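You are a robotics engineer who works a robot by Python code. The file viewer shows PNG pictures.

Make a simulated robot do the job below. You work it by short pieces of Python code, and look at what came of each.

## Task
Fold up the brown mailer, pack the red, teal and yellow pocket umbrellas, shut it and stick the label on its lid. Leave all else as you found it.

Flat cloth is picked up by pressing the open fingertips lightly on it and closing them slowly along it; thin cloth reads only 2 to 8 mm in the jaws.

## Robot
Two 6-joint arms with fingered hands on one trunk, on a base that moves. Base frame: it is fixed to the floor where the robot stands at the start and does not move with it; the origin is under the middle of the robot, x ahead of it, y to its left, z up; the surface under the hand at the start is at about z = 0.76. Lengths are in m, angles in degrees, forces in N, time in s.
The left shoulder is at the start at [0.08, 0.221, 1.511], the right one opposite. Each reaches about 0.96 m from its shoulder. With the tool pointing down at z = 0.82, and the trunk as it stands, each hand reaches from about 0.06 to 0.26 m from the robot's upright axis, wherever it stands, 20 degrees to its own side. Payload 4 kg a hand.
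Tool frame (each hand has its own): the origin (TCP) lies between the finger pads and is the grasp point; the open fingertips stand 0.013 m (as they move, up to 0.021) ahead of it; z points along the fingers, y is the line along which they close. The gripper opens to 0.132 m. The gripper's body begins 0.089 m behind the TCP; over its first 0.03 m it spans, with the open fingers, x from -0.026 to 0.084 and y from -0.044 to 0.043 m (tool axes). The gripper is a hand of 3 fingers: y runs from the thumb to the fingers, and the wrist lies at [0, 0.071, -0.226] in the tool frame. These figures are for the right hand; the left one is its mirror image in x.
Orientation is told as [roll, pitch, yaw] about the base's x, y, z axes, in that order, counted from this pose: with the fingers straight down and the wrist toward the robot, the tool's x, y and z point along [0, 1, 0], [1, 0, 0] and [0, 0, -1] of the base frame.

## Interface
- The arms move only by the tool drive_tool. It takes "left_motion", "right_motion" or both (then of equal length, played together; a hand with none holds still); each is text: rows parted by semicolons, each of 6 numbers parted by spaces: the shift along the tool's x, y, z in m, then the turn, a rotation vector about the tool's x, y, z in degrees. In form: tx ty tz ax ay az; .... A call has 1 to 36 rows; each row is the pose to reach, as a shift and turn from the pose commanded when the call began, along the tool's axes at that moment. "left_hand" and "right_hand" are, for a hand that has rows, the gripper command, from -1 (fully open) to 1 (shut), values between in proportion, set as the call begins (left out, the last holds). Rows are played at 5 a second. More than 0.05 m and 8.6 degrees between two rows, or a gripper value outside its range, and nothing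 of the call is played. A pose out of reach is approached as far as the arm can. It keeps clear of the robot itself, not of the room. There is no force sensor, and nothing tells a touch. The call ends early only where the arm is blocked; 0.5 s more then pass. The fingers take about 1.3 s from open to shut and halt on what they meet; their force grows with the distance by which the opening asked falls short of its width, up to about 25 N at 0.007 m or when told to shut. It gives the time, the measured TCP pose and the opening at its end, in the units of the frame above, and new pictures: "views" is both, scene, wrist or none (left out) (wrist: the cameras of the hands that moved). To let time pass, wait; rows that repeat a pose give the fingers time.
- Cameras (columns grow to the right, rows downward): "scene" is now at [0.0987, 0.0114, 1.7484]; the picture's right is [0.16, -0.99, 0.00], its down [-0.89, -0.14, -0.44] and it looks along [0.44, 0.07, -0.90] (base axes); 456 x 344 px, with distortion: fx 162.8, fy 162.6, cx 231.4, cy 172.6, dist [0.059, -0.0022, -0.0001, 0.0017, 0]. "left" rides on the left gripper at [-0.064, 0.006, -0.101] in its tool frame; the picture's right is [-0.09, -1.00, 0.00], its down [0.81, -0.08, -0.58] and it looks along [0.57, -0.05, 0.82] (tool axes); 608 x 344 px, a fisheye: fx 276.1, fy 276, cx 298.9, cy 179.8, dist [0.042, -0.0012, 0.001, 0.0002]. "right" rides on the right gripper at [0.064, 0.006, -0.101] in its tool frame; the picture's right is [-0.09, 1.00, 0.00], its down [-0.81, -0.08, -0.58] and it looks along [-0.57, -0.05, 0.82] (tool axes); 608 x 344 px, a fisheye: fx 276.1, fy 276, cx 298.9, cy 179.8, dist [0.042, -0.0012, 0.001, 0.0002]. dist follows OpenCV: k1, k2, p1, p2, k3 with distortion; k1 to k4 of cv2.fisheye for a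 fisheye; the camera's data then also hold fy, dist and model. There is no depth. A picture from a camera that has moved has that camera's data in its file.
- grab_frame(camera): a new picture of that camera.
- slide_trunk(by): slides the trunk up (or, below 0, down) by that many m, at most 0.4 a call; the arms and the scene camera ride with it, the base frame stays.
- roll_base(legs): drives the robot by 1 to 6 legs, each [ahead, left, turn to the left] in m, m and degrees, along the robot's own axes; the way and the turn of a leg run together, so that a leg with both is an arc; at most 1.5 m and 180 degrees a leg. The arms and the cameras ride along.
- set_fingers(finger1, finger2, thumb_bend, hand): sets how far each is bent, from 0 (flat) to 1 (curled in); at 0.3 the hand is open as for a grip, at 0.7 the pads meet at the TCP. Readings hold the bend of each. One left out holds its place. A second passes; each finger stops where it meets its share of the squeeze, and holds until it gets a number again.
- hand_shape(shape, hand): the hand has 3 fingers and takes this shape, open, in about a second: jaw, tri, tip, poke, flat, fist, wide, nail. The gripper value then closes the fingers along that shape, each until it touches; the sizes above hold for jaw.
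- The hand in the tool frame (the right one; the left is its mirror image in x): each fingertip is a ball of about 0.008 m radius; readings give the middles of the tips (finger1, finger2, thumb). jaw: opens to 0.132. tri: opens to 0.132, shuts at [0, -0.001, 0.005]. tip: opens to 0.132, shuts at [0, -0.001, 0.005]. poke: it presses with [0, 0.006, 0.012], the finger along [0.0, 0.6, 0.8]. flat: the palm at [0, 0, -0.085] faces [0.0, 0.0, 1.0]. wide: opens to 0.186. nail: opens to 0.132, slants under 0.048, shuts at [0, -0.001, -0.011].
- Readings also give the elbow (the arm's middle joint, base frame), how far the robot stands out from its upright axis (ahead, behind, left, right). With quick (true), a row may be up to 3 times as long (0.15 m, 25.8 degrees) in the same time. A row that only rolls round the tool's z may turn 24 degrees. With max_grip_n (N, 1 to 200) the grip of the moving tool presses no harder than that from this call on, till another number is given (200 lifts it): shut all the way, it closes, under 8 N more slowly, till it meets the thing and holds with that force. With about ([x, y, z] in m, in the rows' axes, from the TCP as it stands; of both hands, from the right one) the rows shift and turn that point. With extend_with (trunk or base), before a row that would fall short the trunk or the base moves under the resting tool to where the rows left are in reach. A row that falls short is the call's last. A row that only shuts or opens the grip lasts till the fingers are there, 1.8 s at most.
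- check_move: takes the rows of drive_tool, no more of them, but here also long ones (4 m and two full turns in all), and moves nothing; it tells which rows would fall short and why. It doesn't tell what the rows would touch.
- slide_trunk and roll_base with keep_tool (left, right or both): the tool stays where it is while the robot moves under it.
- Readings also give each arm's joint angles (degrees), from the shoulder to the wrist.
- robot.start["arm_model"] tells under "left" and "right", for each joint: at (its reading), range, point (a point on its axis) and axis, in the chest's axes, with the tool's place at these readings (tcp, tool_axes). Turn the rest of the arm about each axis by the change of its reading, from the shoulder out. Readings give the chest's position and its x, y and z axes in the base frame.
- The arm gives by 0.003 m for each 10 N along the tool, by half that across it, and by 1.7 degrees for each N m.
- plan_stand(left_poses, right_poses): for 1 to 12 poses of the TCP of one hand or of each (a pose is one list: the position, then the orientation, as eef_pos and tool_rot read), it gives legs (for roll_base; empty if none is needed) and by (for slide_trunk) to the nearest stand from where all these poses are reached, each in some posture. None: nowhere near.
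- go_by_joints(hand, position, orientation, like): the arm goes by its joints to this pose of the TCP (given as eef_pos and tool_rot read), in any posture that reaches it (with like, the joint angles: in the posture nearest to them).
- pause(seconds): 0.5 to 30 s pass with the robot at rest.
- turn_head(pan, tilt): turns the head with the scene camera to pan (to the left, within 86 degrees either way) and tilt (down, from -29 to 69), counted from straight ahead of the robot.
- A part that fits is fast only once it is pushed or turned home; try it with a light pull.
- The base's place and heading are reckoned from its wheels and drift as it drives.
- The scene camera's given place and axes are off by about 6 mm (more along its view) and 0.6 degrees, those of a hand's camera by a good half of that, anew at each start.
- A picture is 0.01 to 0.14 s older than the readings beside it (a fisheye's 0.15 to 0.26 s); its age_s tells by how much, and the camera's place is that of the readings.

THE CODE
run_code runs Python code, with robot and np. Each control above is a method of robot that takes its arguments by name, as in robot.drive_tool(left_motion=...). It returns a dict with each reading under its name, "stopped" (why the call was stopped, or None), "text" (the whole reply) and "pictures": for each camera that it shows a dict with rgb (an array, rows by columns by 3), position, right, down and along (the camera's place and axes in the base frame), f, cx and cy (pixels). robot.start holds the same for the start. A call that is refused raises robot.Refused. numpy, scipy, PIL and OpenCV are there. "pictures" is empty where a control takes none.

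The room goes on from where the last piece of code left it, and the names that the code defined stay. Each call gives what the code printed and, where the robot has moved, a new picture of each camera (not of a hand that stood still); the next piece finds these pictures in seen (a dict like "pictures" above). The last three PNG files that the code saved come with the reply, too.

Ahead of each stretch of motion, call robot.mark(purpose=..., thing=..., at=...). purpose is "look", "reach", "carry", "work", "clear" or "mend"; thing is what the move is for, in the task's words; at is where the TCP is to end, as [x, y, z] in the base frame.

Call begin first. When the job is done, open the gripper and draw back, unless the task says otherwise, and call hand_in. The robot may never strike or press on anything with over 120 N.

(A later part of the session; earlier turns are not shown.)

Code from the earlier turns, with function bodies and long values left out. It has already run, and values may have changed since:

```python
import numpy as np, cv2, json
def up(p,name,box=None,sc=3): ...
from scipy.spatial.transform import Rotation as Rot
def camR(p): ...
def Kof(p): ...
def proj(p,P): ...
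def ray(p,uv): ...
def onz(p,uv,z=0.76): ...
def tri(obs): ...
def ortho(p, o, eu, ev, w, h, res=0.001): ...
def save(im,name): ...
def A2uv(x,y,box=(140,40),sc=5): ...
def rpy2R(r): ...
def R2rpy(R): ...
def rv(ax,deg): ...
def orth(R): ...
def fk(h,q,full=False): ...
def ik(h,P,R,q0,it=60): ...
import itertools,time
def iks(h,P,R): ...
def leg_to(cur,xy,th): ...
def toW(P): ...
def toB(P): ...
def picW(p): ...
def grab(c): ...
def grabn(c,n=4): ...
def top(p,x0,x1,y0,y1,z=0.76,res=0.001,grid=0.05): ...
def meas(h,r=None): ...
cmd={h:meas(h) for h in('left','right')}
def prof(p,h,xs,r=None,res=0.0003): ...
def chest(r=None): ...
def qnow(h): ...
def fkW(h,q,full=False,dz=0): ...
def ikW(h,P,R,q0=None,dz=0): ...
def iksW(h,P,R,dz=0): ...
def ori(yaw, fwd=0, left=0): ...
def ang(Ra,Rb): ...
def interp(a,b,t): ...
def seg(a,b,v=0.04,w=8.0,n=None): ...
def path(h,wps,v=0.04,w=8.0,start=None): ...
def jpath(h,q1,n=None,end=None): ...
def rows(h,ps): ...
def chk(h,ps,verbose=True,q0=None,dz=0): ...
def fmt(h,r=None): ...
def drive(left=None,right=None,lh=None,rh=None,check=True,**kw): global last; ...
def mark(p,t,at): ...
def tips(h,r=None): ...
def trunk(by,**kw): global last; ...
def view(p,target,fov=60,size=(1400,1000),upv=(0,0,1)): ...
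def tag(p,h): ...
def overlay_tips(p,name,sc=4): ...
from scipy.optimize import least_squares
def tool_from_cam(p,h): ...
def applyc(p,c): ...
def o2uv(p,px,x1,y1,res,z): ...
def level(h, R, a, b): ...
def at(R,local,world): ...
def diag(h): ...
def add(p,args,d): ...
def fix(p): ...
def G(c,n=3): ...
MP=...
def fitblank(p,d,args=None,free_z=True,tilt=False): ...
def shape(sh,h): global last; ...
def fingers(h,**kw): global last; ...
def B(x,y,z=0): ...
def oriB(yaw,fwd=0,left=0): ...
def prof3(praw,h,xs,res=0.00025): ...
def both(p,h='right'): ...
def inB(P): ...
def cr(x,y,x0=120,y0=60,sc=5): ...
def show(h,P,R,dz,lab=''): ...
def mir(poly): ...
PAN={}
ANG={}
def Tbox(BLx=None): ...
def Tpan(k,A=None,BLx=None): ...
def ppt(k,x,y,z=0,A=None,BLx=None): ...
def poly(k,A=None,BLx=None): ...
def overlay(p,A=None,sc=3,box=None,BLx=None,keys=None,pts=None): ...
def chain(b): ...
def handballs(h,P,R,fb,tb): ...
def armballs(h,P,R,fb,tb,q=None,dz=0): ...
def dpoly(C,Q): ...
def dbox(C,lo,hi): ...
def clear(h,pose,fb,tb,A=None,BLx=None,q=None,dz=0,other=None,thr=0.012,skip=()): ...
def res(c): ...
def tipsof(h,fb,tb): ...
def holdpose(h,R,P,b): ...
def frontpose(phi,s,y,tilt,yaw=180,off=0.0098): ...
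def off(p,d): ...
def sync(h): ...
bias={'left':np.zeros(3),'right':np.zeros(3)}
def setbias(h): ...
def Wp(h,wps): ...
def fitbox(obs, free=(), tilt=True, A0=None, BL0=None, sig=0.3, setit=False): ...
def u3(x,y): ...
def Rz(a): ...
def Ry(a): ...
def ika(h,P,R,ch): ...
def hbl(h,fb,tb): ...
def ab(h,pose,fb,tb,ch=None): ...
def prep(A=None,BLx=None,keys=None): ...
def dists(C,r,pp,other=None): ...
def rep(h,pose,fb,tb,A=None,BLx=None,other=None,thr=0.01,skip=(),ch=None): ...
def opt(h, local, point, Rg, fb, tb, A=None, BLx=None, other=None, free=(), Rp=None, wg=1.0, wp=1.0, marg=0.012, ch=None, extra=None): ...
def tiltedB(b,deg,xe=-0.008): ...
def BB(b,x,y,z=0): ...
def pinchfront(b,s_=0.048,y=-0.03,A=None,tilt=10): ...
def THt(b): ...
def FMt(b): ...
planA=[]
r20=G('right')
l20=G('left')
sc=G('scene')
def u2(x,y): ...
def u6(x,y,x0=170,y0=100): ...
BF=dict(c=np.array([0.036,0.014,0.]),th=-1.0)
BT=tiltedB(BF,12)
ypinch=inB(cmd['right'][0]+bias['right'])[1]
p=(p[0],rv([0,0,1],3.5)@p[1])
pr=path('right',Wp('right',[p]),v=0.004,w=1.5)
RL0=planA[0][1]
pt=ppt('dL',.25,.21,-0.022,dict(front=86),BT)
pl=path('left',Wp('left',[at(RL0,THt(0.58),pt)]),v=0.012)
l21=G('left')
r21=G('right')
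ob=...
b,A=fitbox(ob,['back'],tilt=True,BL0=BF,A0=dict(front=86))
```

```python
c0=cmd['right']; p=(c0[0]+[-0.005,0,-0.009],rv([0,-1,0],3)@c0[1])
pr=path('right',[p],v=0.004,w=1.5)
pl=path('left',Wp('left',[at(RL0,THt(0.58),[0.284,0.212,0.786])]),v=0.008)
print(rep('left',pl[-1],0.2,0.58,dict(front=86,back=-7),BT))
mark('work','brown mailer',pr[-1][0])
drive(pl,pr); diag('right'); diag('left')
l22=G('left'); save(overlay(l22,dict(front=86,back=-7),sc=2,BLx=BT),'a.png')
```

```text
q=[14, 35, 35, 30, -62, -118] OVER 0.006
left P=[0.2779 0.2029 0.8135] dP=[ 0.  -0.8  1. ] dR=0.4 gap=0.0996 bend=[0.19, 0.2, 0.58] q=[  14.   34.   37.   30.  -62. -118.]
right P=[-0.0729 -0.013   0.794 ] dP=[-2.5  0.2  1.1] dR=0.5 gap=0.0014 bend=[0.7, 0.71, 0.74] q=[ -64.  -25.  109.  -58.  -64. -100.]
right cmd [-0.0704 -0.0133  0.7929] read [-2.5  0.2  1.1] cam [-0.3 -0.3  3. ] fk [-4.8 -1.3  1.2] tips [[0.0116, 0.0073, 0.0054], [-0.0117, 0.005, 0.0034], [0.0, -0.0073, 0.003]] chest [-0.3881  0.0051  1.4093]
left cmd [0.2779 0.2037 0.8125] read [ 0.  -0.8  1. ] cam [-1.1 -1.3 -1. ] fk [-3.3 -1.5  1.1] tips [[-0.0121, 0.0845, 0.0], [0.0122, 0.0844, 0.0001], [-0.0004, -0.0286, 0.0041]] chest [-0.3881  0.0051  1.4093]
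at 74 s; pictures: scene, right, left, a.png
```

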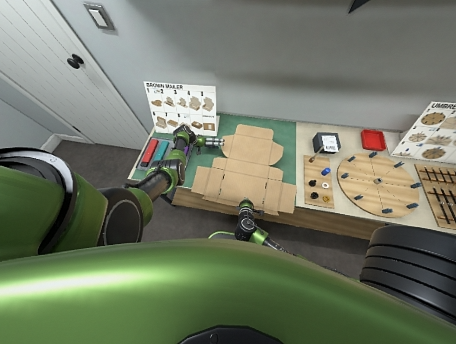

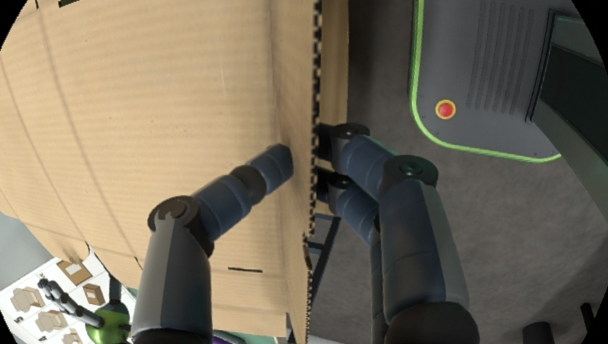

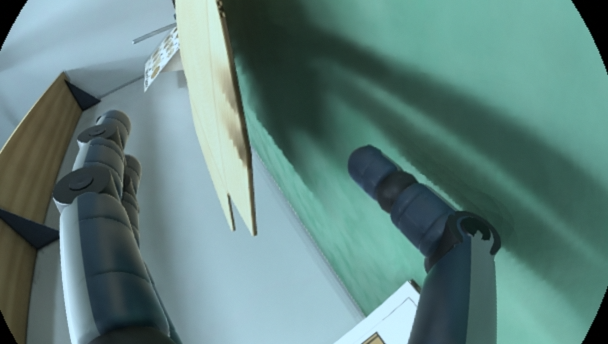

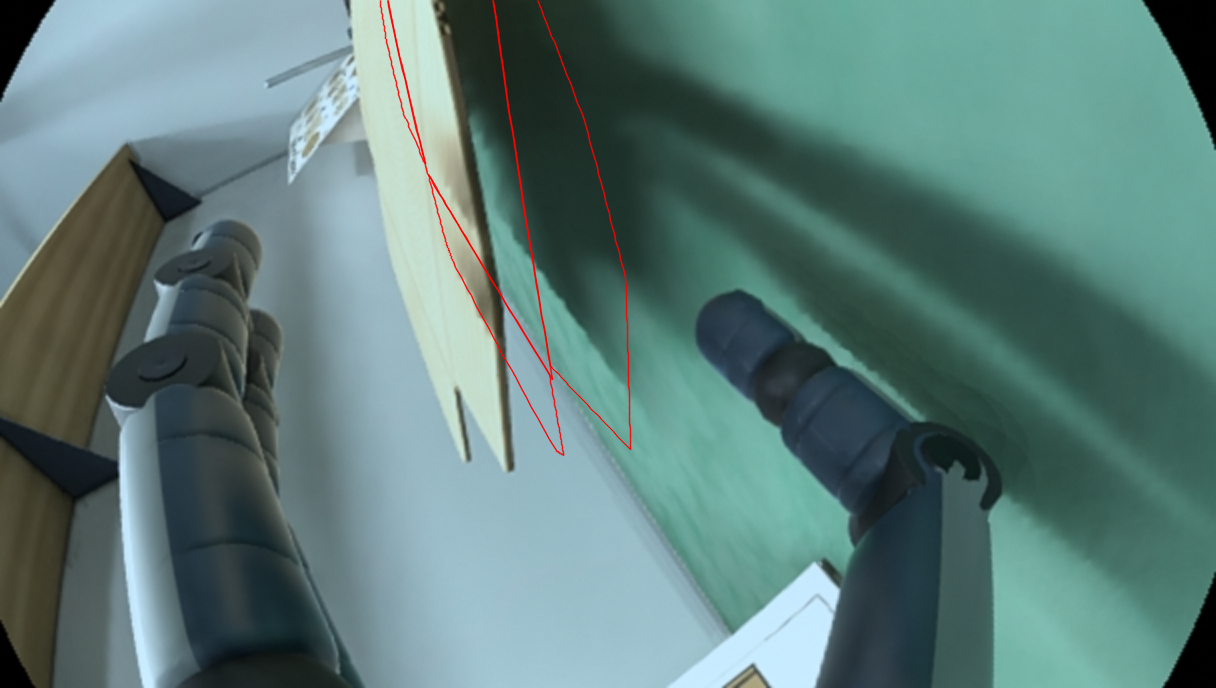

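```python
pl=path('left',Wp('left',[at(RL0,THt(0.58),[0.274,0.162,0.797])]),v=0.015)
c0=cmd['right']; p=(c0[0]+[0.007,0,0.0155],rv([0,-1,0],-7)@c0[1])
pr=[c0]*len(pl)+path('right',[p],v=0.005,w=2)
mark('reach','brown mailer',pl[-1][0])
drive(pl,pr); diag('right'); diag('left')
l23=G('left'); r23=G('right'); sc=G('scene')
save(overlay(l23,dict(front=80,back=14),sc=2,BLx=BF),'a.png'); save(overlay(sc,dict(front=80,back=14),sc=6,box=(170,100,330,230),BLx=BF),'b.png')
```

```text
left P=[0.2672 0.1522 0.8243] dP=[-0.6 -1.4  0.8] dR=0.4 gap=0.0998 bend=[0.19, 0.2, 0.58] q=[  10.   27.   51.   28.  -66. -110.]
right P=[-0.0656 -0.0145  0.8063] dP=[-2.2 -1.3 -2.1] dR=0.3 gap=0.0015 bend=[0.7, 0.71, 0.73] q=[ -57.  -23.  113.  -47.  -63. -113.]
right cmd [-0.0634 -0.0133  0.8084] read [-2.2 -1.3 -2.1] cam [-1.4 -0.5  0.2] fk [-4.4 -2.6 -2. ] tips [[0.0116, 0.0073, 0.0054], [-0.0117, 0.005, 0.0034], [0.0, -0.0073, 0.003]] chest [-0.3878  0.0049  1.4093]
left cmd [0.2679 0.1537 0.8235] read [-0.6 -1.4  0.8] cam [-1.2 -1.  -0.4] fk [-2.7 -1.1  1.5] tips [[-0.0121, 0.0845, 0.0], [0.0122, 0.0844, 0.0001], [-0.0004, -0.0286, 0.0041]] chest [-0.3878  0.0049  1.4093]
at 76 s; pictures: scene, right, left, a.png, b.png
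```

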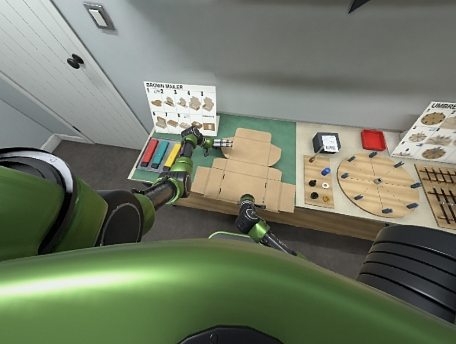

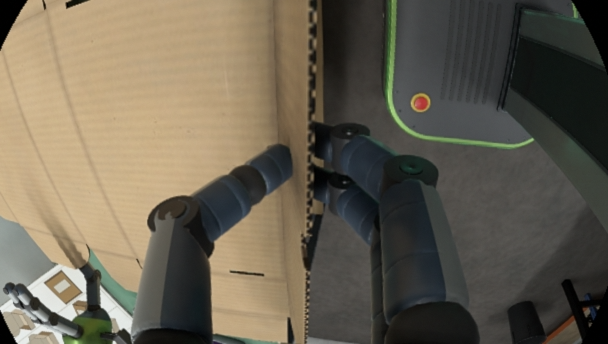

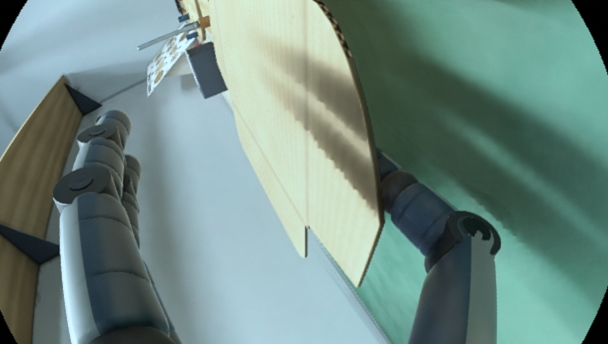

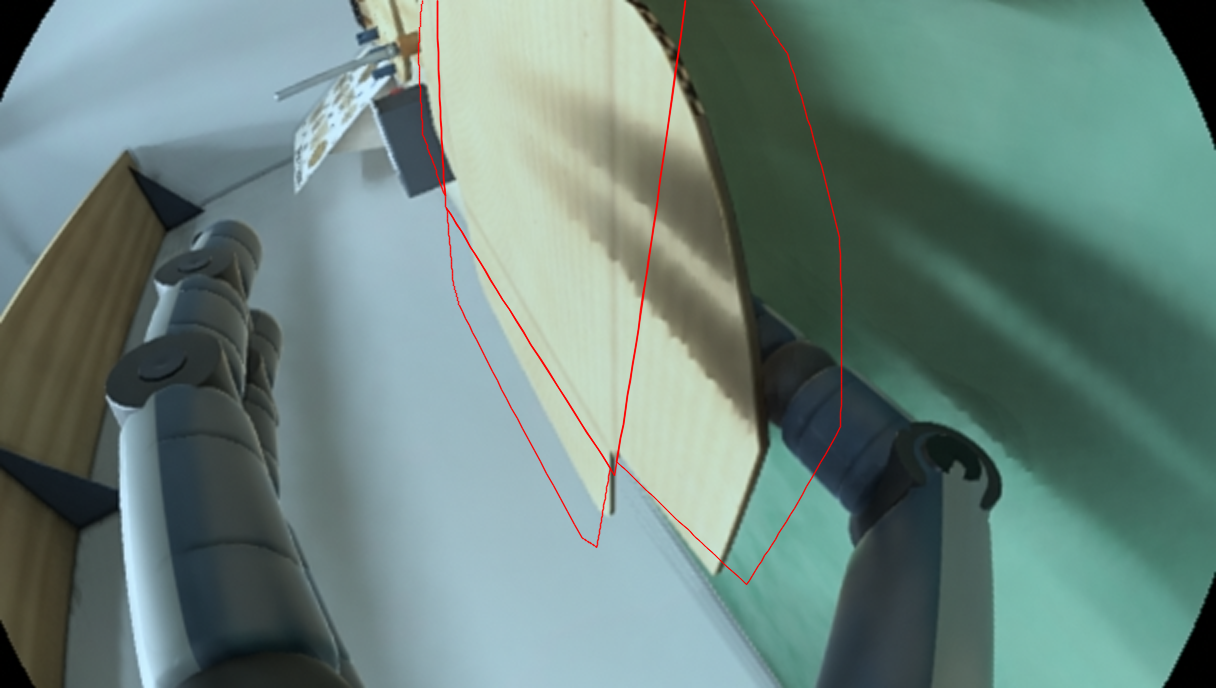

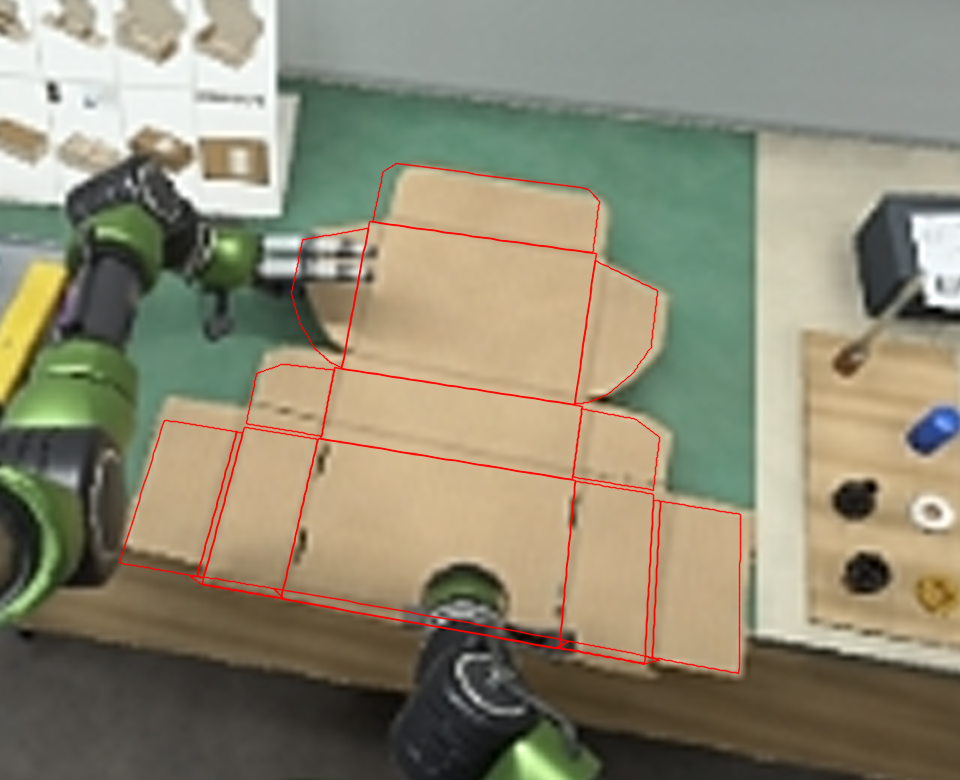

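```python
BL=dict(c=np.array([0.038,0.009,0.]),th=-2.5)
HR=holdpose('right',oriB(150,12,12),B(0.018,-0.025,0.001),0.58)
print(rep('right',HR,0.58,0.58,dict(front=80,back=100)))
bias['right']=np.array([-0.0005,0.001,0.0015])
c0=cmd['right']
pr=[c0,c0]+path('right',[off(c0,[-0.004,0,0.048])+(0.025,)]+Wp('right',[off(HR,[-0.02,0,0.085])+(0.03,),off(HR,[0,0,0.04])+(0.025,),off(HR,[0,0,0.008])+(0.012,),HR+(0.005,)]),w=8)
pl=[cmd['left']]*2+path('left',Wp('left',[at(RL0,THt(0.58),[0.288,0.155,0.797])]),v=0.005)
mark('reach','brown mailer',HR[0])
drive(pl,pr,rh=0.4); diag('right'); diag('left')
l24=G('left'); r24=G('right')
save(overlay(l24,dict(front=80,back=16),sc=2),'a.png'); save(overlay(r24,dict(front=80,back=16),sc=2),'b.png')
```

```text
back:thm=9 back:thp=5 base:f1m=8 base:f1t=-7 base:f2t=-1 base:thm=5 base:tht=-8 lid:palm=7 table:f1t=-5 table:f2t=1 table:thm=7 table:tht=-6 q=[-32, -6, 95, -30, -65, -101]
left P=[0.2822 0.1467 0.8242] dP=[0.3 0.1 0.7] dR=0.5 gap=0.1017 bend=[0.19, 0.2, 0.57] q=[   8.   30.   45.   28.  -64. -110.]
right P=[ 0.0579 -0.0146  0.7782] dP=[-0.4 -0.6 10.3] dR=1.0 gap=0.0409 bend=[0.58, 0.58, 0.58] q=[ -32.   -6.   97.  -31.  -65. -101.]
right cmd [ 0.0583 -0.0141  0.7679] read [-0.4 -0.6 10.3] cam [ 1.7 -0.9 12.9] fk [-2.7 -0.7 11.9] tips [[0.0119, 0.0279, 0.0045], [-0.0122, 0.0286, 0.0058], [-0.0005, -0.0286, 0.0028]] chest [-0.3905  0.0054  1.4099]
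left cmd [0.2819 0.1467 0.8235] read [0.3 0.1 0.7] cam [-2.3 -0.2  1.6] fk [-4.1 -0.5  2.8] tips [[-0.0121, 0.0845, 0.0], [0.0122, 0.0844, 0.0001], [-0.0005, -0.0309, 0.0039]] chest [-0.3905  0.0054  1.4099]
at 81 s; pictures: scene, right, left, a.png, b.png
```

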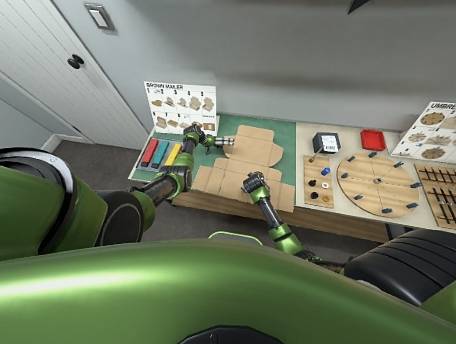

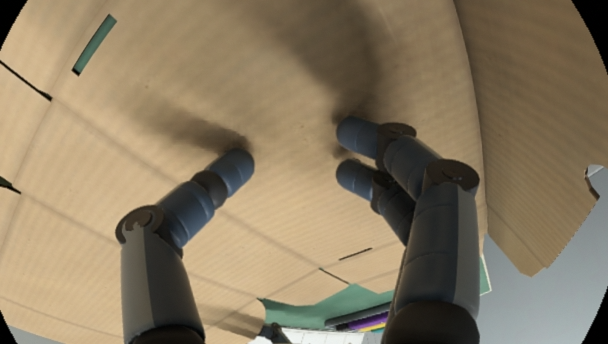

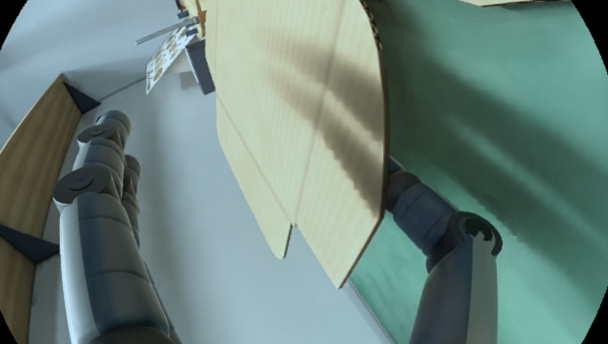

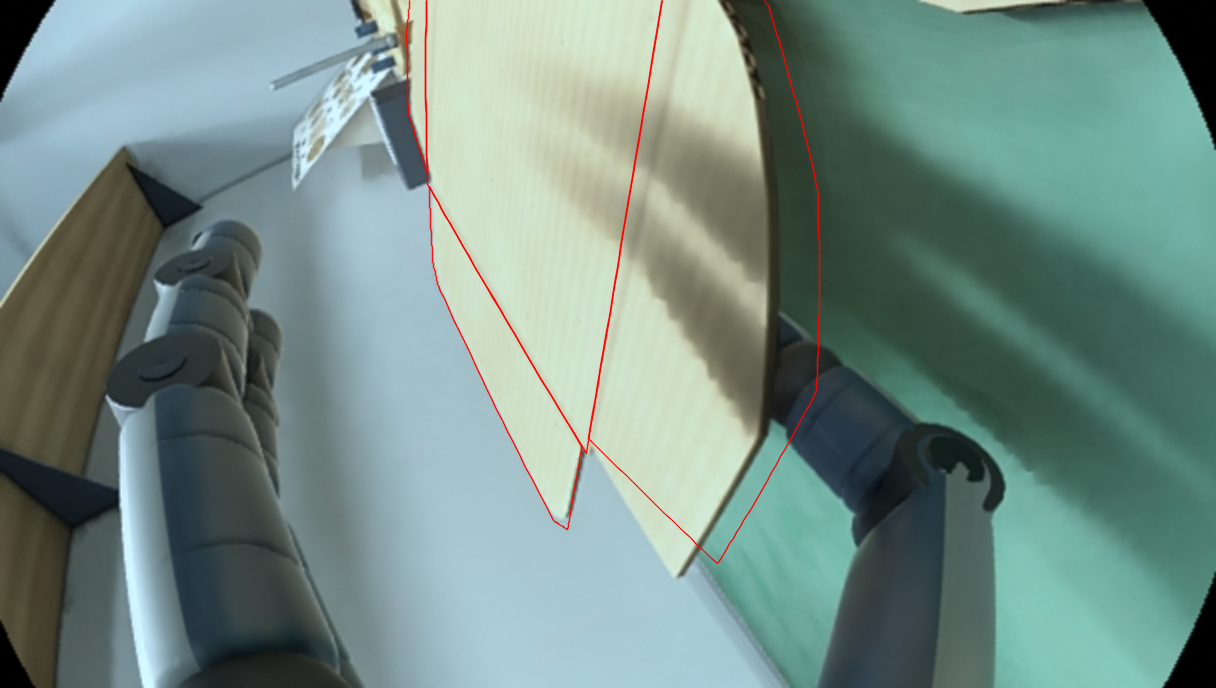

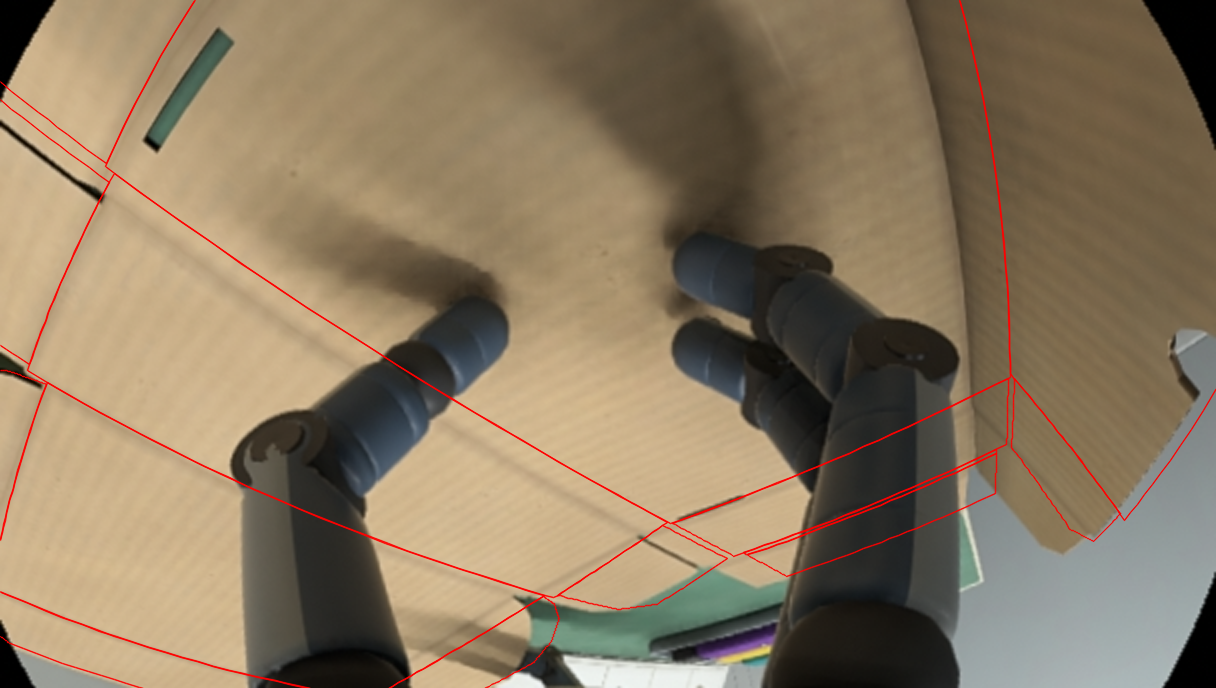

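```python
ob=[(r24,'base',MP['sBRr'],u2(151,146)),(r24,'base',MP['sBRf'],u2(226,35)),(r24,'base',MP['slitBR'],u2(103,199)),(r24,'base',MP['slitBL'],u2(639,537)),(r24,'base',MP['sBLr'],u2(678,520)),(r24,'base',MP['sBLf'],u2(744,496)),
    (r24,'lid',MP['dR0'],u2(41,385)),(r24,'lid',MP['dL0'],u2(515,598)),(r24,'front',(-.162,.0095),u2(1198,393)),
    (l24,'lid',MP['tL'],u2(583,448)),(l24,'dL',MP['dLf'],u2(762,436)),(l24,'dL',MP['dLr'],u2(679,576))]
b,A=fitbox(ob,['back','lid','dL','front'],tilt=True,A0=dict(front=80,back=15))
Ti=np.linalg.inv(Tpan('dL',A,b)); print((Ti@np.r_[tips('left')[2],1])[:3].round(4))
```

```text
c [0.0496 0.0132 0.0024] th -5.0 tilt [-0.4 -0.4] {'back': 11.1, 'lid': 5.2, 'dL': 7.8, 'front': 75.3} res [0.8 1.2 0.3 0.4 0.4 0.1 0.2 1.6 0.1 1.9 2.4 1.5]
[ 0.2303  0.1635 -0.0092]
at 81 s; pictures: none, as the robot has not moved
```

```python
BL=dict(c=np.r_[b['c'][:2],0],th=b['th']); ANG['front']=78
othR=ab('right',meas('right'),0.58,0.58); Rp=cmd['left'][1]; planA=[]
for phi,lid,dl,s_,y,yaw,fw,tl in[(19,8,10,.14,.148,-100,0,55),(30,10,5,.125,.126,-105,5,58),(44,12,0,.106,.112,-115,5,58),(60,14,0,.10,.108,-125,10,58),(78,14,0,.10,.108,-138,12,55),(95,14,0,.10,.108,-150,15,52)]:
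    A=dict(front=78,back=phi,lid=lid,dL=dl); pt=ppt('dL',.086+s_,y,-0.0105,A)
    p=opt('left',THt(0.58),pt,oriB(yaw,fw,-tl),0.2,0.58,A,None,othR,free=('tht','thm'),Rp=Rp,wp=0.3,marg=0.008); Rp=p[1]; planA.append((p,A))
    print(phi,pt.round(3),p[1][:,2].round(2),rep('left',p,0.2,0.58,A,None,othR),'|',rep('right',meas('right'),0.58,0.58,A,skip=('base','table')))
```

```text
19 [0.279 0.143 0.811] [-0.01 -0.84 -0.55] dL:thm=7 dL:thp=10 dL:tht=3 q=[5, 37, 40, 19, -71, -110] |  q=[-32, -6, 97, -31, -65, -102]
30 [0.256 0.123 0.824] [-0.01 -0.96 -0.29] dL:thp=6 dL:tht=3 lid:tht=4 q=[9, 33, 40, 38, -71, -123] OVER 0.000 |  q=[-32, -6, 97, -31, -65, -102]
44 [0.225 0.11  0.834] [-0.15 -0.97 -0.2 ] dL:thp=7 dL:tht=6 lid:tht=3 q=[9, 32, 40, 45, -74, -136] |  q=[-32, -6, 97, -31, -65, -102]
60 [0.199 0.109 0.848] [-0.09 -0.98 -0.2 ] dL:palm=8 dL:thp=7 dL:tht=8 lid:tht=3 q=[11, 18, 62, 50, -73, -140] |  q=[-32, -6, 97, -31, -65, -102]
78 [0.17  0.111 0.861] [-0.03 -0.98 -0.19] dL:palm=7 dL:thp=7 dL:tht=8 lid:tht=3 q=[13, 8, 74, 60, -67, -155] |  q=[-32, -6, 97, -31, -65, -102]
95 [0.14  0.114 0.864] [ 0.03 -0.99 -0.14] dL:palm=5 dL:thm=9 dL:thp=7 dL:tht=7 lid:thm=10 lid:tht=3 q=[15, 2, 79, 66, -65, -159] |  q=[-32, -6, 97, -31, -65, -102]
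at 81 s; pictures: none, as the robot has not moved
```

```python
bias['left']=np.array([-0.001,-0.001,-0.0005])
pl=path('left',Wp('left',[p for p,A in planA[:4]]),v=0.012,w=5)
mark('work','brown mailer',pl[-1][0])
drive(pl); diag('left')
l25=G('left'); r25=G('right'); A=planA[3][1]
save(overlay(l25,A,sc=2),'a.png'); save(overlay(r25,A,sc=2),'b.png')
```

```text
left P=[0.1847 0.1118 0.8749] dP=[1.4 1.3 3.5] dR=0.4 gap=0.1022 bend=[0.2, 0.2, 0.56] q=[  11.   18.   63.   50.  -73. -140.]
left cmd [0.1833 0.1105 0.8714] read [1.4 1.3 3.5] cam [0.8 0.3 1. ] fk [-1.2  1.   3.5] tips [[-0.0121, 0.0845, 0.0], [0.0122, 0.0844, 0.0001], [0.0005, -0.033, 0.0039]] chest [-0.3897  0.0063  1.4099]
at 84 s; pictures: scene, left, a.png, b.png
```

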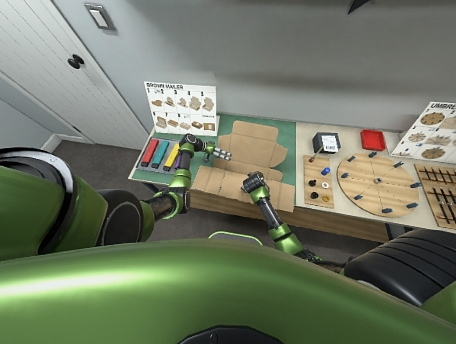

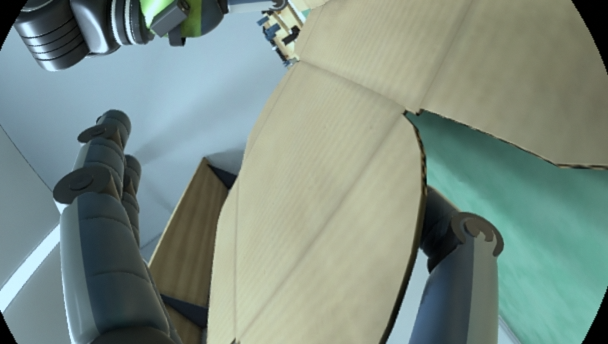

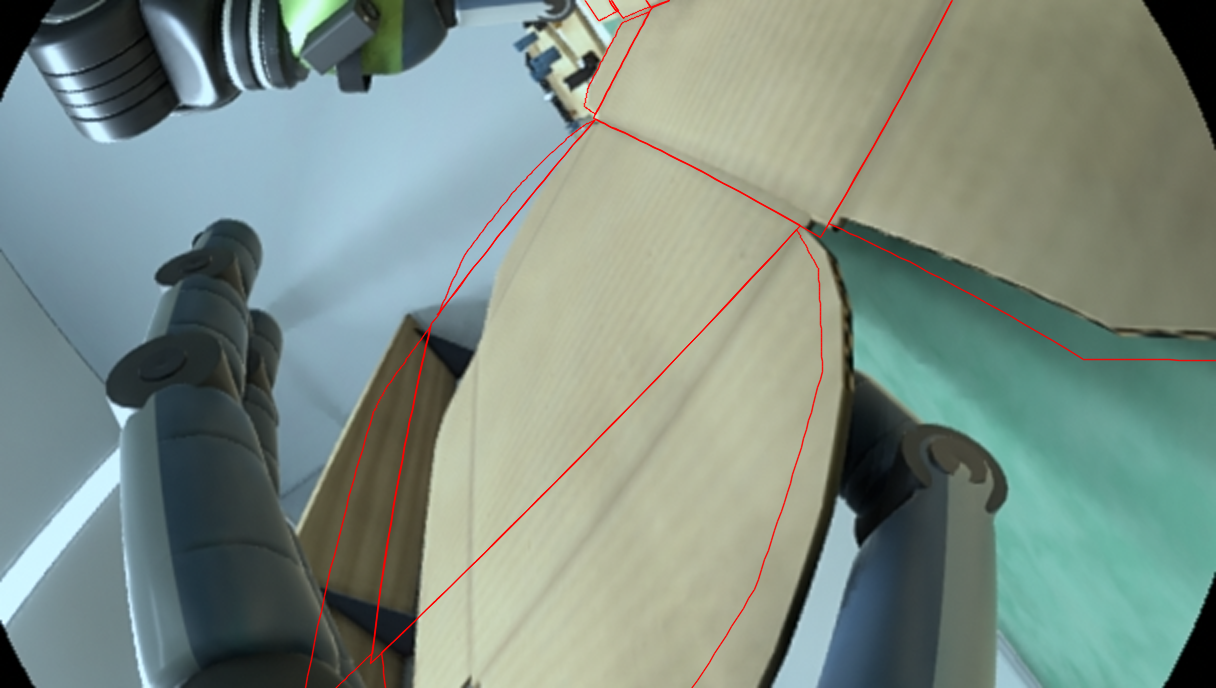

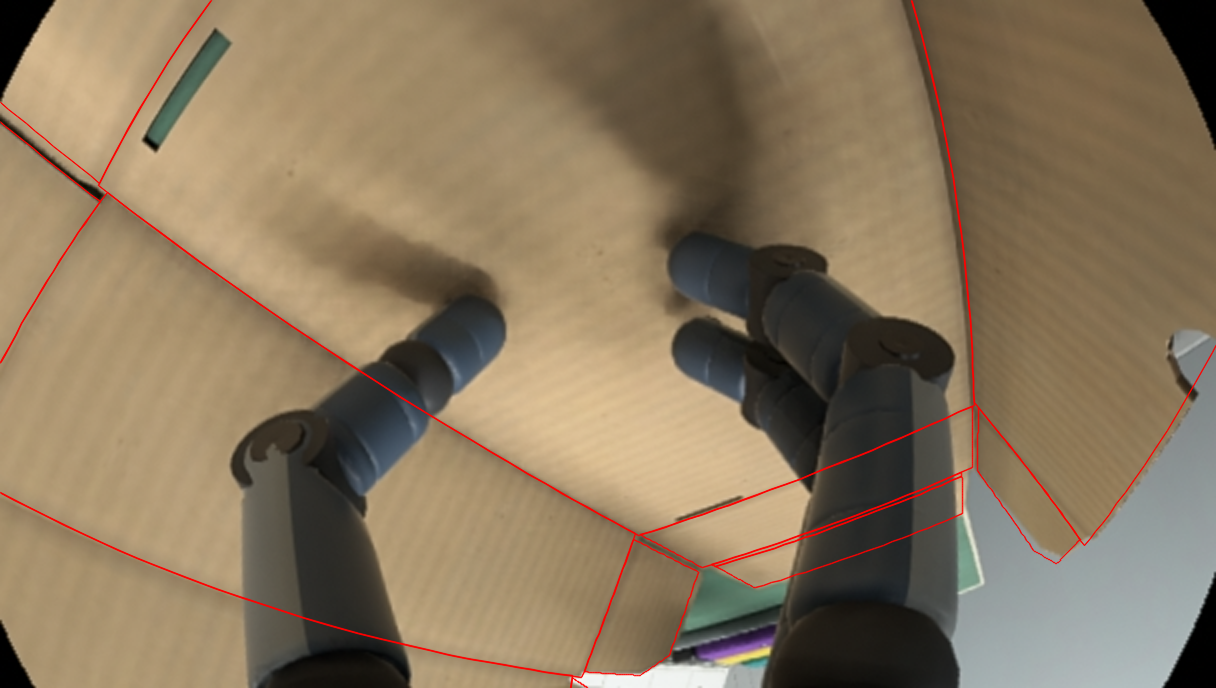

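```python
for phi in(100,104,108): print(phi,rep('right',meas('right'),0.58,0.58,dict(front=78,back=phi,lid=6),skip=('base','table'),thr=0.02))
A=dict(front=78,back=104,lid=6); pt=ppt('dL',.186,.108,-0.006,A)
p=opt('left',THt(0.58),pt,planA[-1][0][1],0.2,0.58,A,None,othR,free=('tht','thm'),marg=0.008); print(rep('left',p,0.2,0.58,A,None,othR))
pl=path('left',Wp('left',[q_ for q_,_ in planA[4:]]+[p]),v=0.012,w=5)
mark('work','brown mailer',pl[-1][0])
drive(pl); diag('left')
l26=G('left'); r26=G('right'); sc=G('scene')
save(overlay(l26,A,sc=2),'a.png'); save(overlay(sc,A,sc=6,box=(170,100,330,230)),'b.png')
```

```text
100 back:thm=16 back:thp=12 lid:neck=20 lid:palm=7 lid:thp=17 q=[-32, -6, 97, -31, -65, -102]
104 back:thm=12 back:thp=8 lid:neck=7 lid:palm=-3 lid:thp=12 tuck:wrist=18 q=[-32, -6, 97, -31, -65, -102]
108 back:thm=8 back:thp=4 lid:neck=-6 lid:palm=-14 lid:thm=17 lid:thp=7 lid:wrist=11 tuck:neck=7 tuck:wrist=-2 q=[-32, -6, 97, -31, -65, -102]
back:thm=10 dL:palm=8 dL:thm=5 dL:thp=8 dL:tht=3 lid:thm=5 lid:tht=-2 q=[16, 1, 79, 66, -69, -158]
left P=[0.1006 0.1183 0.8806] dP=[-1.  -0.4  3.4] dR=0.3 gap=0.1008 bend=[0.2, 0.2, 0.57] q=[  17.    1.   80.   66.  -70. -158.]
left cmd [0.1016 0.1188 0.8772] read [-1.  -0.4  3.4] cam [-2.4 -0.7  1.9] fk [-4.2 -0.4  4.4] tips [[-0.0121, 0.0845, 0.0], [0.0122, 0.0844, 0.0001], [-0.0005, -0.0302, 0.0029]] chest [-0.392   0.005   1.4098]
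at 87 s; pictures: scene, left, a.png, b.png
```

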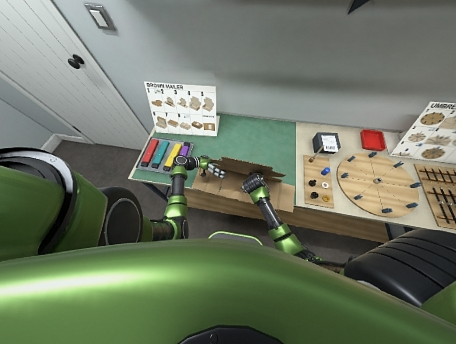

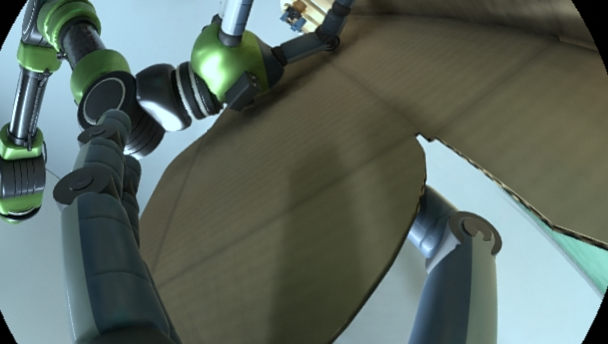

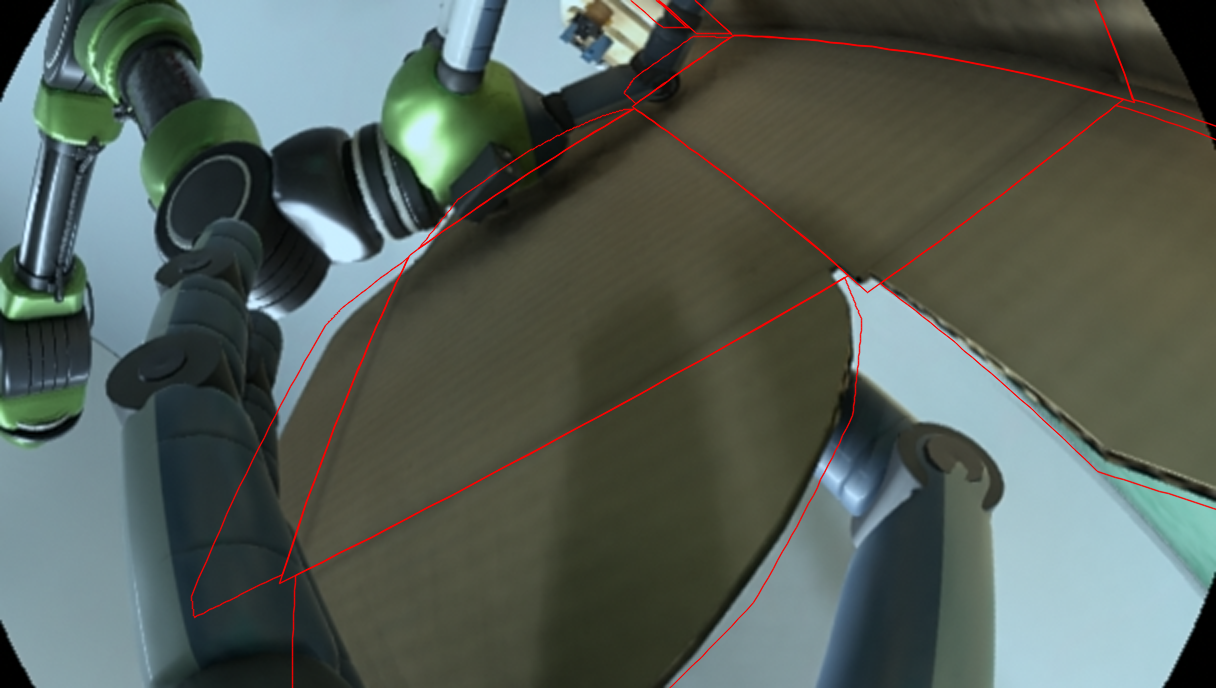

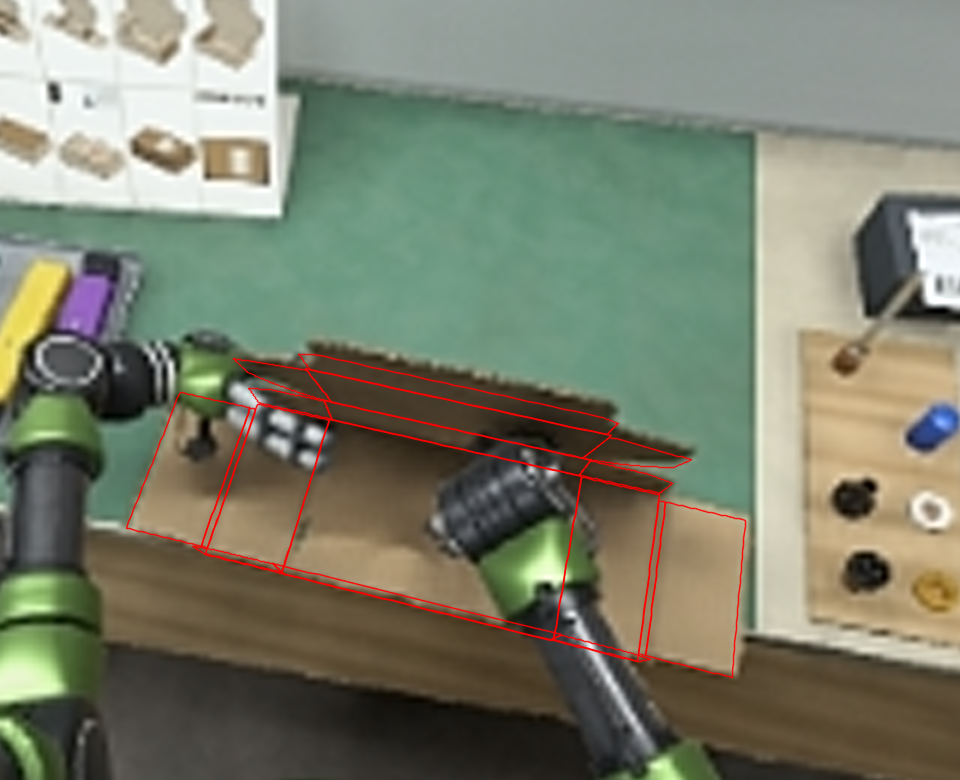

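```python
HR2=holdpose('right',oriB(150,3,8),B(0.03,-0.252,0.001),0.55); othR2=ab('right',HR2,0.55,0.55)
for phi in(60,104,120,140): print('holdB',phi,rep('right',HR2,0.55,0.55,dict(front=78,back=phi,lid=5),skip=('table','iR'),thr=0.025))
Rp=cmd['left'][1]; planB=[]
for phi in(116,128,142):
    A=dict(front=78,back=phi,lid=6); pt=ppt('dL',.186,.108,-0.0095,A)
    p=opt('left',THt(0.58),pt,Rp,0.2,0.58,A,None,othR2,free=('tht','thm'),marg=0.008,wg=0.3); Rp=p[1]; planB.append((p,A))
    print(phi,pt.round(3),p[1][:,2].round(2),p[1][:,1].round(2),rep('left',p,0.2,0.58,A,None,othR2))
```

```text
holdB 60 oR:f1m=25 oR:f1t=24 oR:f2m=14 oR:f2t=5 sR:f1m=20 sR:f1t=18 sR:f2m=13 sR:f2t=-1 q=[3, -12, 101, -17, -55, -139]
holdB 104 oR:f1m=25 oR:f1t=24 oR:f2m=14 oR:f2t=5 sR:f1m=20 sR:f1t=18 sR:f2m=13 sR:f2t=-1 q=[3, -12, 101, -17, -55, -139]
holdB 120 oR:f1m=25 oR:f1t=24 oR:f2m=14 oR:f2t=5 sR:f1m=20 sR:f1t=18 sR:f2m=13 sR:f2t=-1 q=[3, -12, 101, -17, -55, -139]
holdB 140 oR:f1m=25 oR:f1t=24 oR:f2m=14 oR:f2t=5 sR:f1m=20 sR:f1t=18 sR:f2m=13 sR:f2t=-1 q=[3, -12, 101, -17, -55, -139]
116 [0.107 0.117 0.856] [ 0.09 -1.   -0.02] [-0.83 -0.09  0.55] back:thm=8 dL:f2p=5 dL:palm=8 dL:thm=3 dL:thp=6 dL:tht=4 eBL:thm=8 eBL:thp=6 lid:thm=5 lid:tht=2 q=[18, -3, 79, 73, -65, -160]
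128 [0.088 0.118 0.846] [-0.1  -0.97 -0.23] [-0.58 -0.13  0.8 ] back:thm=6 back:tht=9 dL:cam=9 dL:f1m=9 dL:thm=0 dL:thp=8 dL:tht=2 eBL:thm=8 eBL:thp=8 lid:f1m=8 lid:f1t=8 lid:thm=2 lid:tht=1 q=[15, 1, 85, 46, -81, -136]
142 [0.07 0.12 0.83] [-0.12 -0.95 -0.29] [-0.63 -0.15  0.76] back:thm=5 back:tht=9 dL:thm=0 dL:thp=9 dL:tht=1 eBL:thm=8 eBL:thp=8 lid:thm=1 lid:tht=1 q=[15, -2, 88, 44, -79, -141]
at 87 s; pictures: none, as the robot has not moved
```

```python
TC=np.array([0,0,0.005]); Rp=None; planB=[]
def frame(z,y):
    z=np.array(z,float); z/=np.linalg.norm(z); y=np.array(y,float); y-=z*(y@z); y/=np.linalg.norm(y); return rv([0,0,1],BL['th'])@np.stack([np.cross(y,z),y,z],1)
for phi,z,y in[(44,(-.1,-1,-.1),(.5,0,.85)),(62,(-.15,-1,-.15),(.3,0,.9)),(82,(-.2,-1,-.25),(0,0,1)),(102,(-.15,-1,-.4),(-.2,0,1)),(122,(0,-1,-.6),(-.45,0,.9)),(142,(0.1,-1,-.8),(-.6,0,.8))]:
    A=dict(front=78,back=phi,lid=3); pt=ppt('lid',.186,.085,-0.0215,A)
    p=opt('left',TC,pt,frame(z,y),0.68,0.68,A,None,othR2,free=('tht','f1t','f2t'),marg=0.008,Rp=Rp,wp=0.2); Rp=p[1]; planB.append((p,A))
    print(phi,pt.round(3),p[1][:,2].round(2),p[1][:,1].round(2),rep('left',p,0.68,0.68,A,None,othR2))
```

```text
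44 [0.229 0.083 0.818] [ 0.21 -0.91 -0.36] [-0.29 -0.41  0.87] dL:palm=8 dL:thp=6 eBL:palm=6 eBL:thp=10 lid:f1m=5 lid:f1t=-6 lid:f2m=-6 lid:f2t=-6 q=[4, 18, 61, 32, -62, -106]
62 [0.208 0.085 0.842] [ 0.3  -0.92 -0.25] [-0.56 -0.38  0.74] dL:palm=7 dL:thp=6 eBL:palm=6 lid:f1m=5 lid:f1t=-6 lid:f2m=-5 lid:f2t=-7 q=[5, 8, 73, 42, -50, -120]
82 [0.177 0.087 0.86 ] [ 0.35 -0.93 -0.11] [-0.78 -0.36  0.52] dL:palm=7 dL:thp=6 eBL:palm=6 lid:f1m=5 lid:f1t=-6 lid:f2m=-5 lid:f2t=-7 q=[7, 0, 77, 67, -40, -150]
102 [0.141 0.09  0.866] [ 0.39 -0.92  0.  ] [-0.8  -0.34  0.49] dL:palm=7 dL:thp=5 eBL:palm=9 eBL:thp=6 lid:f1m=3 lid:f1t=-6 lid:f2m=-7 lid:f2p=10 lid:f2t=0 q=[9, -6, 79, 81, -39, -161]
122 [0.106 0.094 0.859] [-0.23 -0.92 -0.33] [-0.56 -0.15  0.81] dL:cam=7 lid:f1m=6 lid:f1t=2 q=[8, 10, 77, 39, -83, -135]
142 [0.076 0.096 0.841] [-0.1  -0.78 -0.62] [-0.68 -0.4   0.62] dL:cam=8 lid:f1t=5 q=[3, -2, 97, 22, -75, -130]
at 87 s; pictures: none, as the robot has not moved
```

```python
def side_pen(h,local,pt,fb,tb,k,A,sign=-1,parts=('f1t','f2t','tht','f1m','f2m','thm','f1p','f2p','thp'),m=0.001):
    n,C,r=hbl(h,fb,tb); sel=np.isin(n[:len(C)],parts); T=Tpan(k,A); nr=T[:3,2]*sign; o=T[:3,3]
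    return lambda R: 6000*(np.maximum(0,r[:len(C)][sel]+m-((pt+(C[sel]-local)@R.T-o)@nr))**2).sum()
F1L=tipsof('left',0.68,0.68)[0]; Rp=None; planB=[]
for phi,z,y in[(44,(-.15,-1,0.0),(.6,0,.8)),(62,(-.15,-1,-.1),(.4,0,.9)),(82,(-.2,-1,-.2),(0.1,0,1)),(102,(-.15,-1,-.3),(-.2,0,1)),(122,(-.1,-1,-.45),(-.45,0,.9)),(142,(0,-1,-.6),(-.6,0,.8))]:
    A=dict(front=78,back=phi,lid=3); pt=ppt('lid',.19,.098,-0.0105,A)
    p=opt('left',F1L,pt,frame(z,y),0.68,0.68,A,None,othR2,free=('tht','f1t','f2t','f1m'),marg=0.008,Rp=Rp,wp=0.2,extra=side_pen('left',F1L,pt,0.68,0.68,'lid',A)); Rp=p[1]; planB.append((p,A))
    print(phi,pt.round(3),p[1][:,2].round(2),p[1][:,1].round(2),rep('left',p,0.68,0.68,A,None,othR2))
```

```text
44 [0.225 0.096 0.829] [-0.   -0.95 -0.32] [ 0.55 -0.26  0.79] dL:f1m=-8 dL:f1p=-4 dL:f1t=6 dL:f2m=9 dL:f2p=-2 dL:palm=0 eBL:thm=10 eBL:thp=-1 lid:f1m=-8 lid:f1p=4 lid:f1t=-3 q=[7, 46, 12, 30, -88, -87] OVER 0.054
62 [0.201 0.098 0.851] [-0.21 -0.85 -0.48] [ 0.39 -0.52  0.76] back:thm=10 dL:cam=8 dL:f1m=1 dL:f1p=-5 dL:palm=-11 dL:thm=10 eBL:thm=7 eBL:thp=5 lid:f1m=0 lid:f1p=-1 lid:f1t=2 q=[3, 50, 12, 17, -89, -92] OVER 0.028
82 [0.167 0.101 0.865] [-0.19 -0.94 -0.28] [ 0.14 -0.3   0.94] dL:cam=7 dL:f1m=6 dL:f1p=7 lid:f1m=4 lid:f1p=10 lid:f1t=3 q=[7, 33, 40, 29, -93, -106] OVER 0.001
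102 [0.131 0.104 0.867] [-0.22 -0.93 -0.28] [-0.2  -0.24  0.95] dL:f1m=9 lid:f1m=6 lid:f1t=3 q=[8, 21, 61, 33, -91, -119]
122 [0.096 0.107 0.856] [-0.18 -0.9  -0.39] [-0.48 -0.27  0.84] lid:f1m=8 lid:f1t=2 q=[8, 10, 78, 33, -84, -128]
142 [0.067 0.11  0.834] [-0.09 -0.86 -0.5 ] [-0.66 -0.32  0.68] back:tht=9 dL:cam=9 lid:f1t=2 lid:tht=9 q=[8, 0, 89, 32, -74, -135]
at 87 s; pictures: none, as the robot has not moved
```

```python
def trajopt(h,steps,Rs0,fb,tb,other=None,free=(),marg=0.008,ws=3.0,wg=0.05,sub=2,ch=None,fixfirst=None,maxiter=60,extra=None):
    # steps: list of (local, point, A); joint optimisation of all orientations, with in-between checks
    ch=ch or chest(); N=len(steps); fbs=fb if isinstance(fb,list) else [fb]*N; tbs=tb if isinstance(tb,list) else [tb]*N
    S=[]
    for i in range(N):
        for t in ([0] if i==N-1 else np.arange(sub)/sub):
            j=min(i+1,N-1); A={k:steps[i][2].get(k,0)*(1-t)+steps[j][2].get(k,0)*t for k in set(steps[i][2])|set(steps[j][2])}
            S.append((i,j,t,steps[i][0]*(1-t)+steps[j][0]*t,steps[i][1]*(1-t)+steps[j][1]*t,prep(A)))
    n=hbl(h,fbs[0],tbs[0])[0]; fm=np.isin(n,list(free))
    def one(k,Ra,Rb):
        i,j,t,loc,pt,pp=S[k]; R=Ra if t==0 else interp((0*pt,Ra),(0*pt,Rb),t)[1]
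        _,C,r,q,over=ab(h,at(R,loc,pt),fbs[i],tbs[i],ch); out=[]
        for kk,d in dists(C,r,pp,other).items():
            m=np.where(fm,0.0,marg) if (kk in PAN or kk=='table') else (0.03 if kk=='arm' else 0.02)
            out.append(55*np.sqrt((np.maximum(0,m-d)**2).sum()+1e-12))
        out+=[0.06*max(0,abs(q[4])-107),0.06*max(0,abs(q[5])-160),0.06*max(0,abs(q[3])-140),0.06*max(0,22-abs(q[4])),0.06*max(0,abs(q[0])-65),0.06*max(0,q[2]-135),70*over]
        if extra: out+=list(extra(i,R))
        return out
    def Rs(x): return [Rot.from_rotvec(v).as_matrix()@R for v,R in zip(x.reshape(-1,3),Rs0)]
    def res(x):
        R=Rs(x); out=[]
        for k,s_ in enumerate(S): out+=one(k,R[s_[0]],R[s_[1]])
        for i in range(N-1): out+=list(np.sqrt(ws)*0.5*Rot.from_matrix(R[i+1]@R[i].T).as_rotvec())
        out+=list(np.sqrt(wg)*x)+list((10 if fixfirst else 0)*x[:3]); return np.array(out)
    m=len(one(0,Rs0[0],Rs0[0])); sp=np.zeros((len(S)*m+3*(N-1)+3*N+3,3*N),int)
    for k,s_ in enumerate(S): sp[k*m:(k+1)*m,3*s_[0]:3*s_[1]+3]=1
    o0=len(S)*m
    for i in range(N-1): sp[o0+3*i:o0+3*i+3,3*i:3*i+6]=1
    sp[o0+3*(N-1):o0+3*(N-1)+3*N]=np.eye(3*N); sp[-3:,:3]=np.eye(3)
    o=least_squares(res,np.zeros(3*N),jac_sparsity=sp,diff_step=None,max_nfev=maxiter,x_scale=0.2); print('cost %.3f'%o.cost)
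    return [at(R,s_[0],s_[1]) for R,s_ in zip(Rs(o.x),steps)]
def showplan(h,ps,steps,fb,tb,other=None,thr=0.007,skip=(),key=None):
    for i,(p,s_) in enumerate(zip(ps,steps)):
        f=fb[i] if isinstance(fb,list) else fb; t=tb[i] if isinstance(tb,list) else tb
        print([round(s_[2].get(k,0)) for k in key] if key else i,'z',p[1][:,2].round(2),'y',p[1][:,1].round(2),rep(h,p,f,t,s_[2],None,other,thr,skip))
steps=[];R0s=[]
for phi,z,y in[(62,(0,-1,-.2),(-.6,0,.8)),(80,(-.15,-1,-.15),(-.75,0,.65)),(96,(-.4,-1,0),(-.8,0,.6)),(108,(-.55,-.8,.1),(-.6,0.5,.6)),(119,(-.55,-.8,.1),(-.5,0.5,.7)),(130,(-.5,-.8,-.1),(-.4,0.3,.85)),(142,(-.3,-.9,-.3),(-.45,0,.9))]:
    A=dict(front=78,back=phi,lid=4); steps.append((THt(0.58),ppt('lid',.186,.112,-0.0105,A),A)); R0s.append(frame(z,y))
t0=time.time(); pB=trajopt('left',steps,R0s,0.0,0.58,othR2,free=('tht','thm'),ws=1.0); print(time.time()-t0)
showplan('left',pB,steps,0.0,0.58,othR2,key=['back'])
```

```text
cost 0.330
22.818312168121338
[62] z [-0.01 -0.99 -0.15] y [-0.65 -0.11  0.75] dL:tht=6 lid:tht=3 q=[12, 16, 63, 55, -69, -142]
[80] z [ 0.01 -0.99 -0.14] y [-0.65 -0.11  0.75] dL:tht=6 lid:tht=3 q=[13, 10, 73, 55, -71, -139]
[96] z [ 0.07 -0.99 -0.13] y [-0.63 -0.14  0.76] dL:thm=6 dL:tht=5 lid:tht=3 q=[15, 3, 81, 54, -71, -135]
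[108] z [ 0.25 -0.96  0.13] y [-0.96 -0.23  0.18] dL:thm=5 dL:thp=6 dL:tht=5 lid:tht=3 oL:cam=6 q=[17, -4, 68, 107, -57, 162]
[119] z [-0.3  -0.95  0.03] y [-0.44  0.17  0.88] back:thm=4 dL:thm=2 dL:tht=3 eBL:thm=5 eBL:thp=6 lid:thm=3 lid:tht=2 q=[16, 17, 57, 55, -92, -144]
[130] z [-0.41 -0.91 -0.1 ] y [-0.5   0.13  0.85] back:thm=4 dL:thm=3 dL:tht=3 eBL:thm=6 lid:thm=3 lid:tht=2 q=[14, 16, 62, 49, -93, -149]
[142] z [-0.43 -0.88 -0.19] y [-0.54  0.08  0.84] back:thm=3 back:tht=7 dL:thm=1 dL:tht=2 eBL:thm=4 lid:thm=2 lid:tht=2 q=[13, 12, 68, 45, -93, -150]
at 87 s; pictures: none, as the robot has not moved
```

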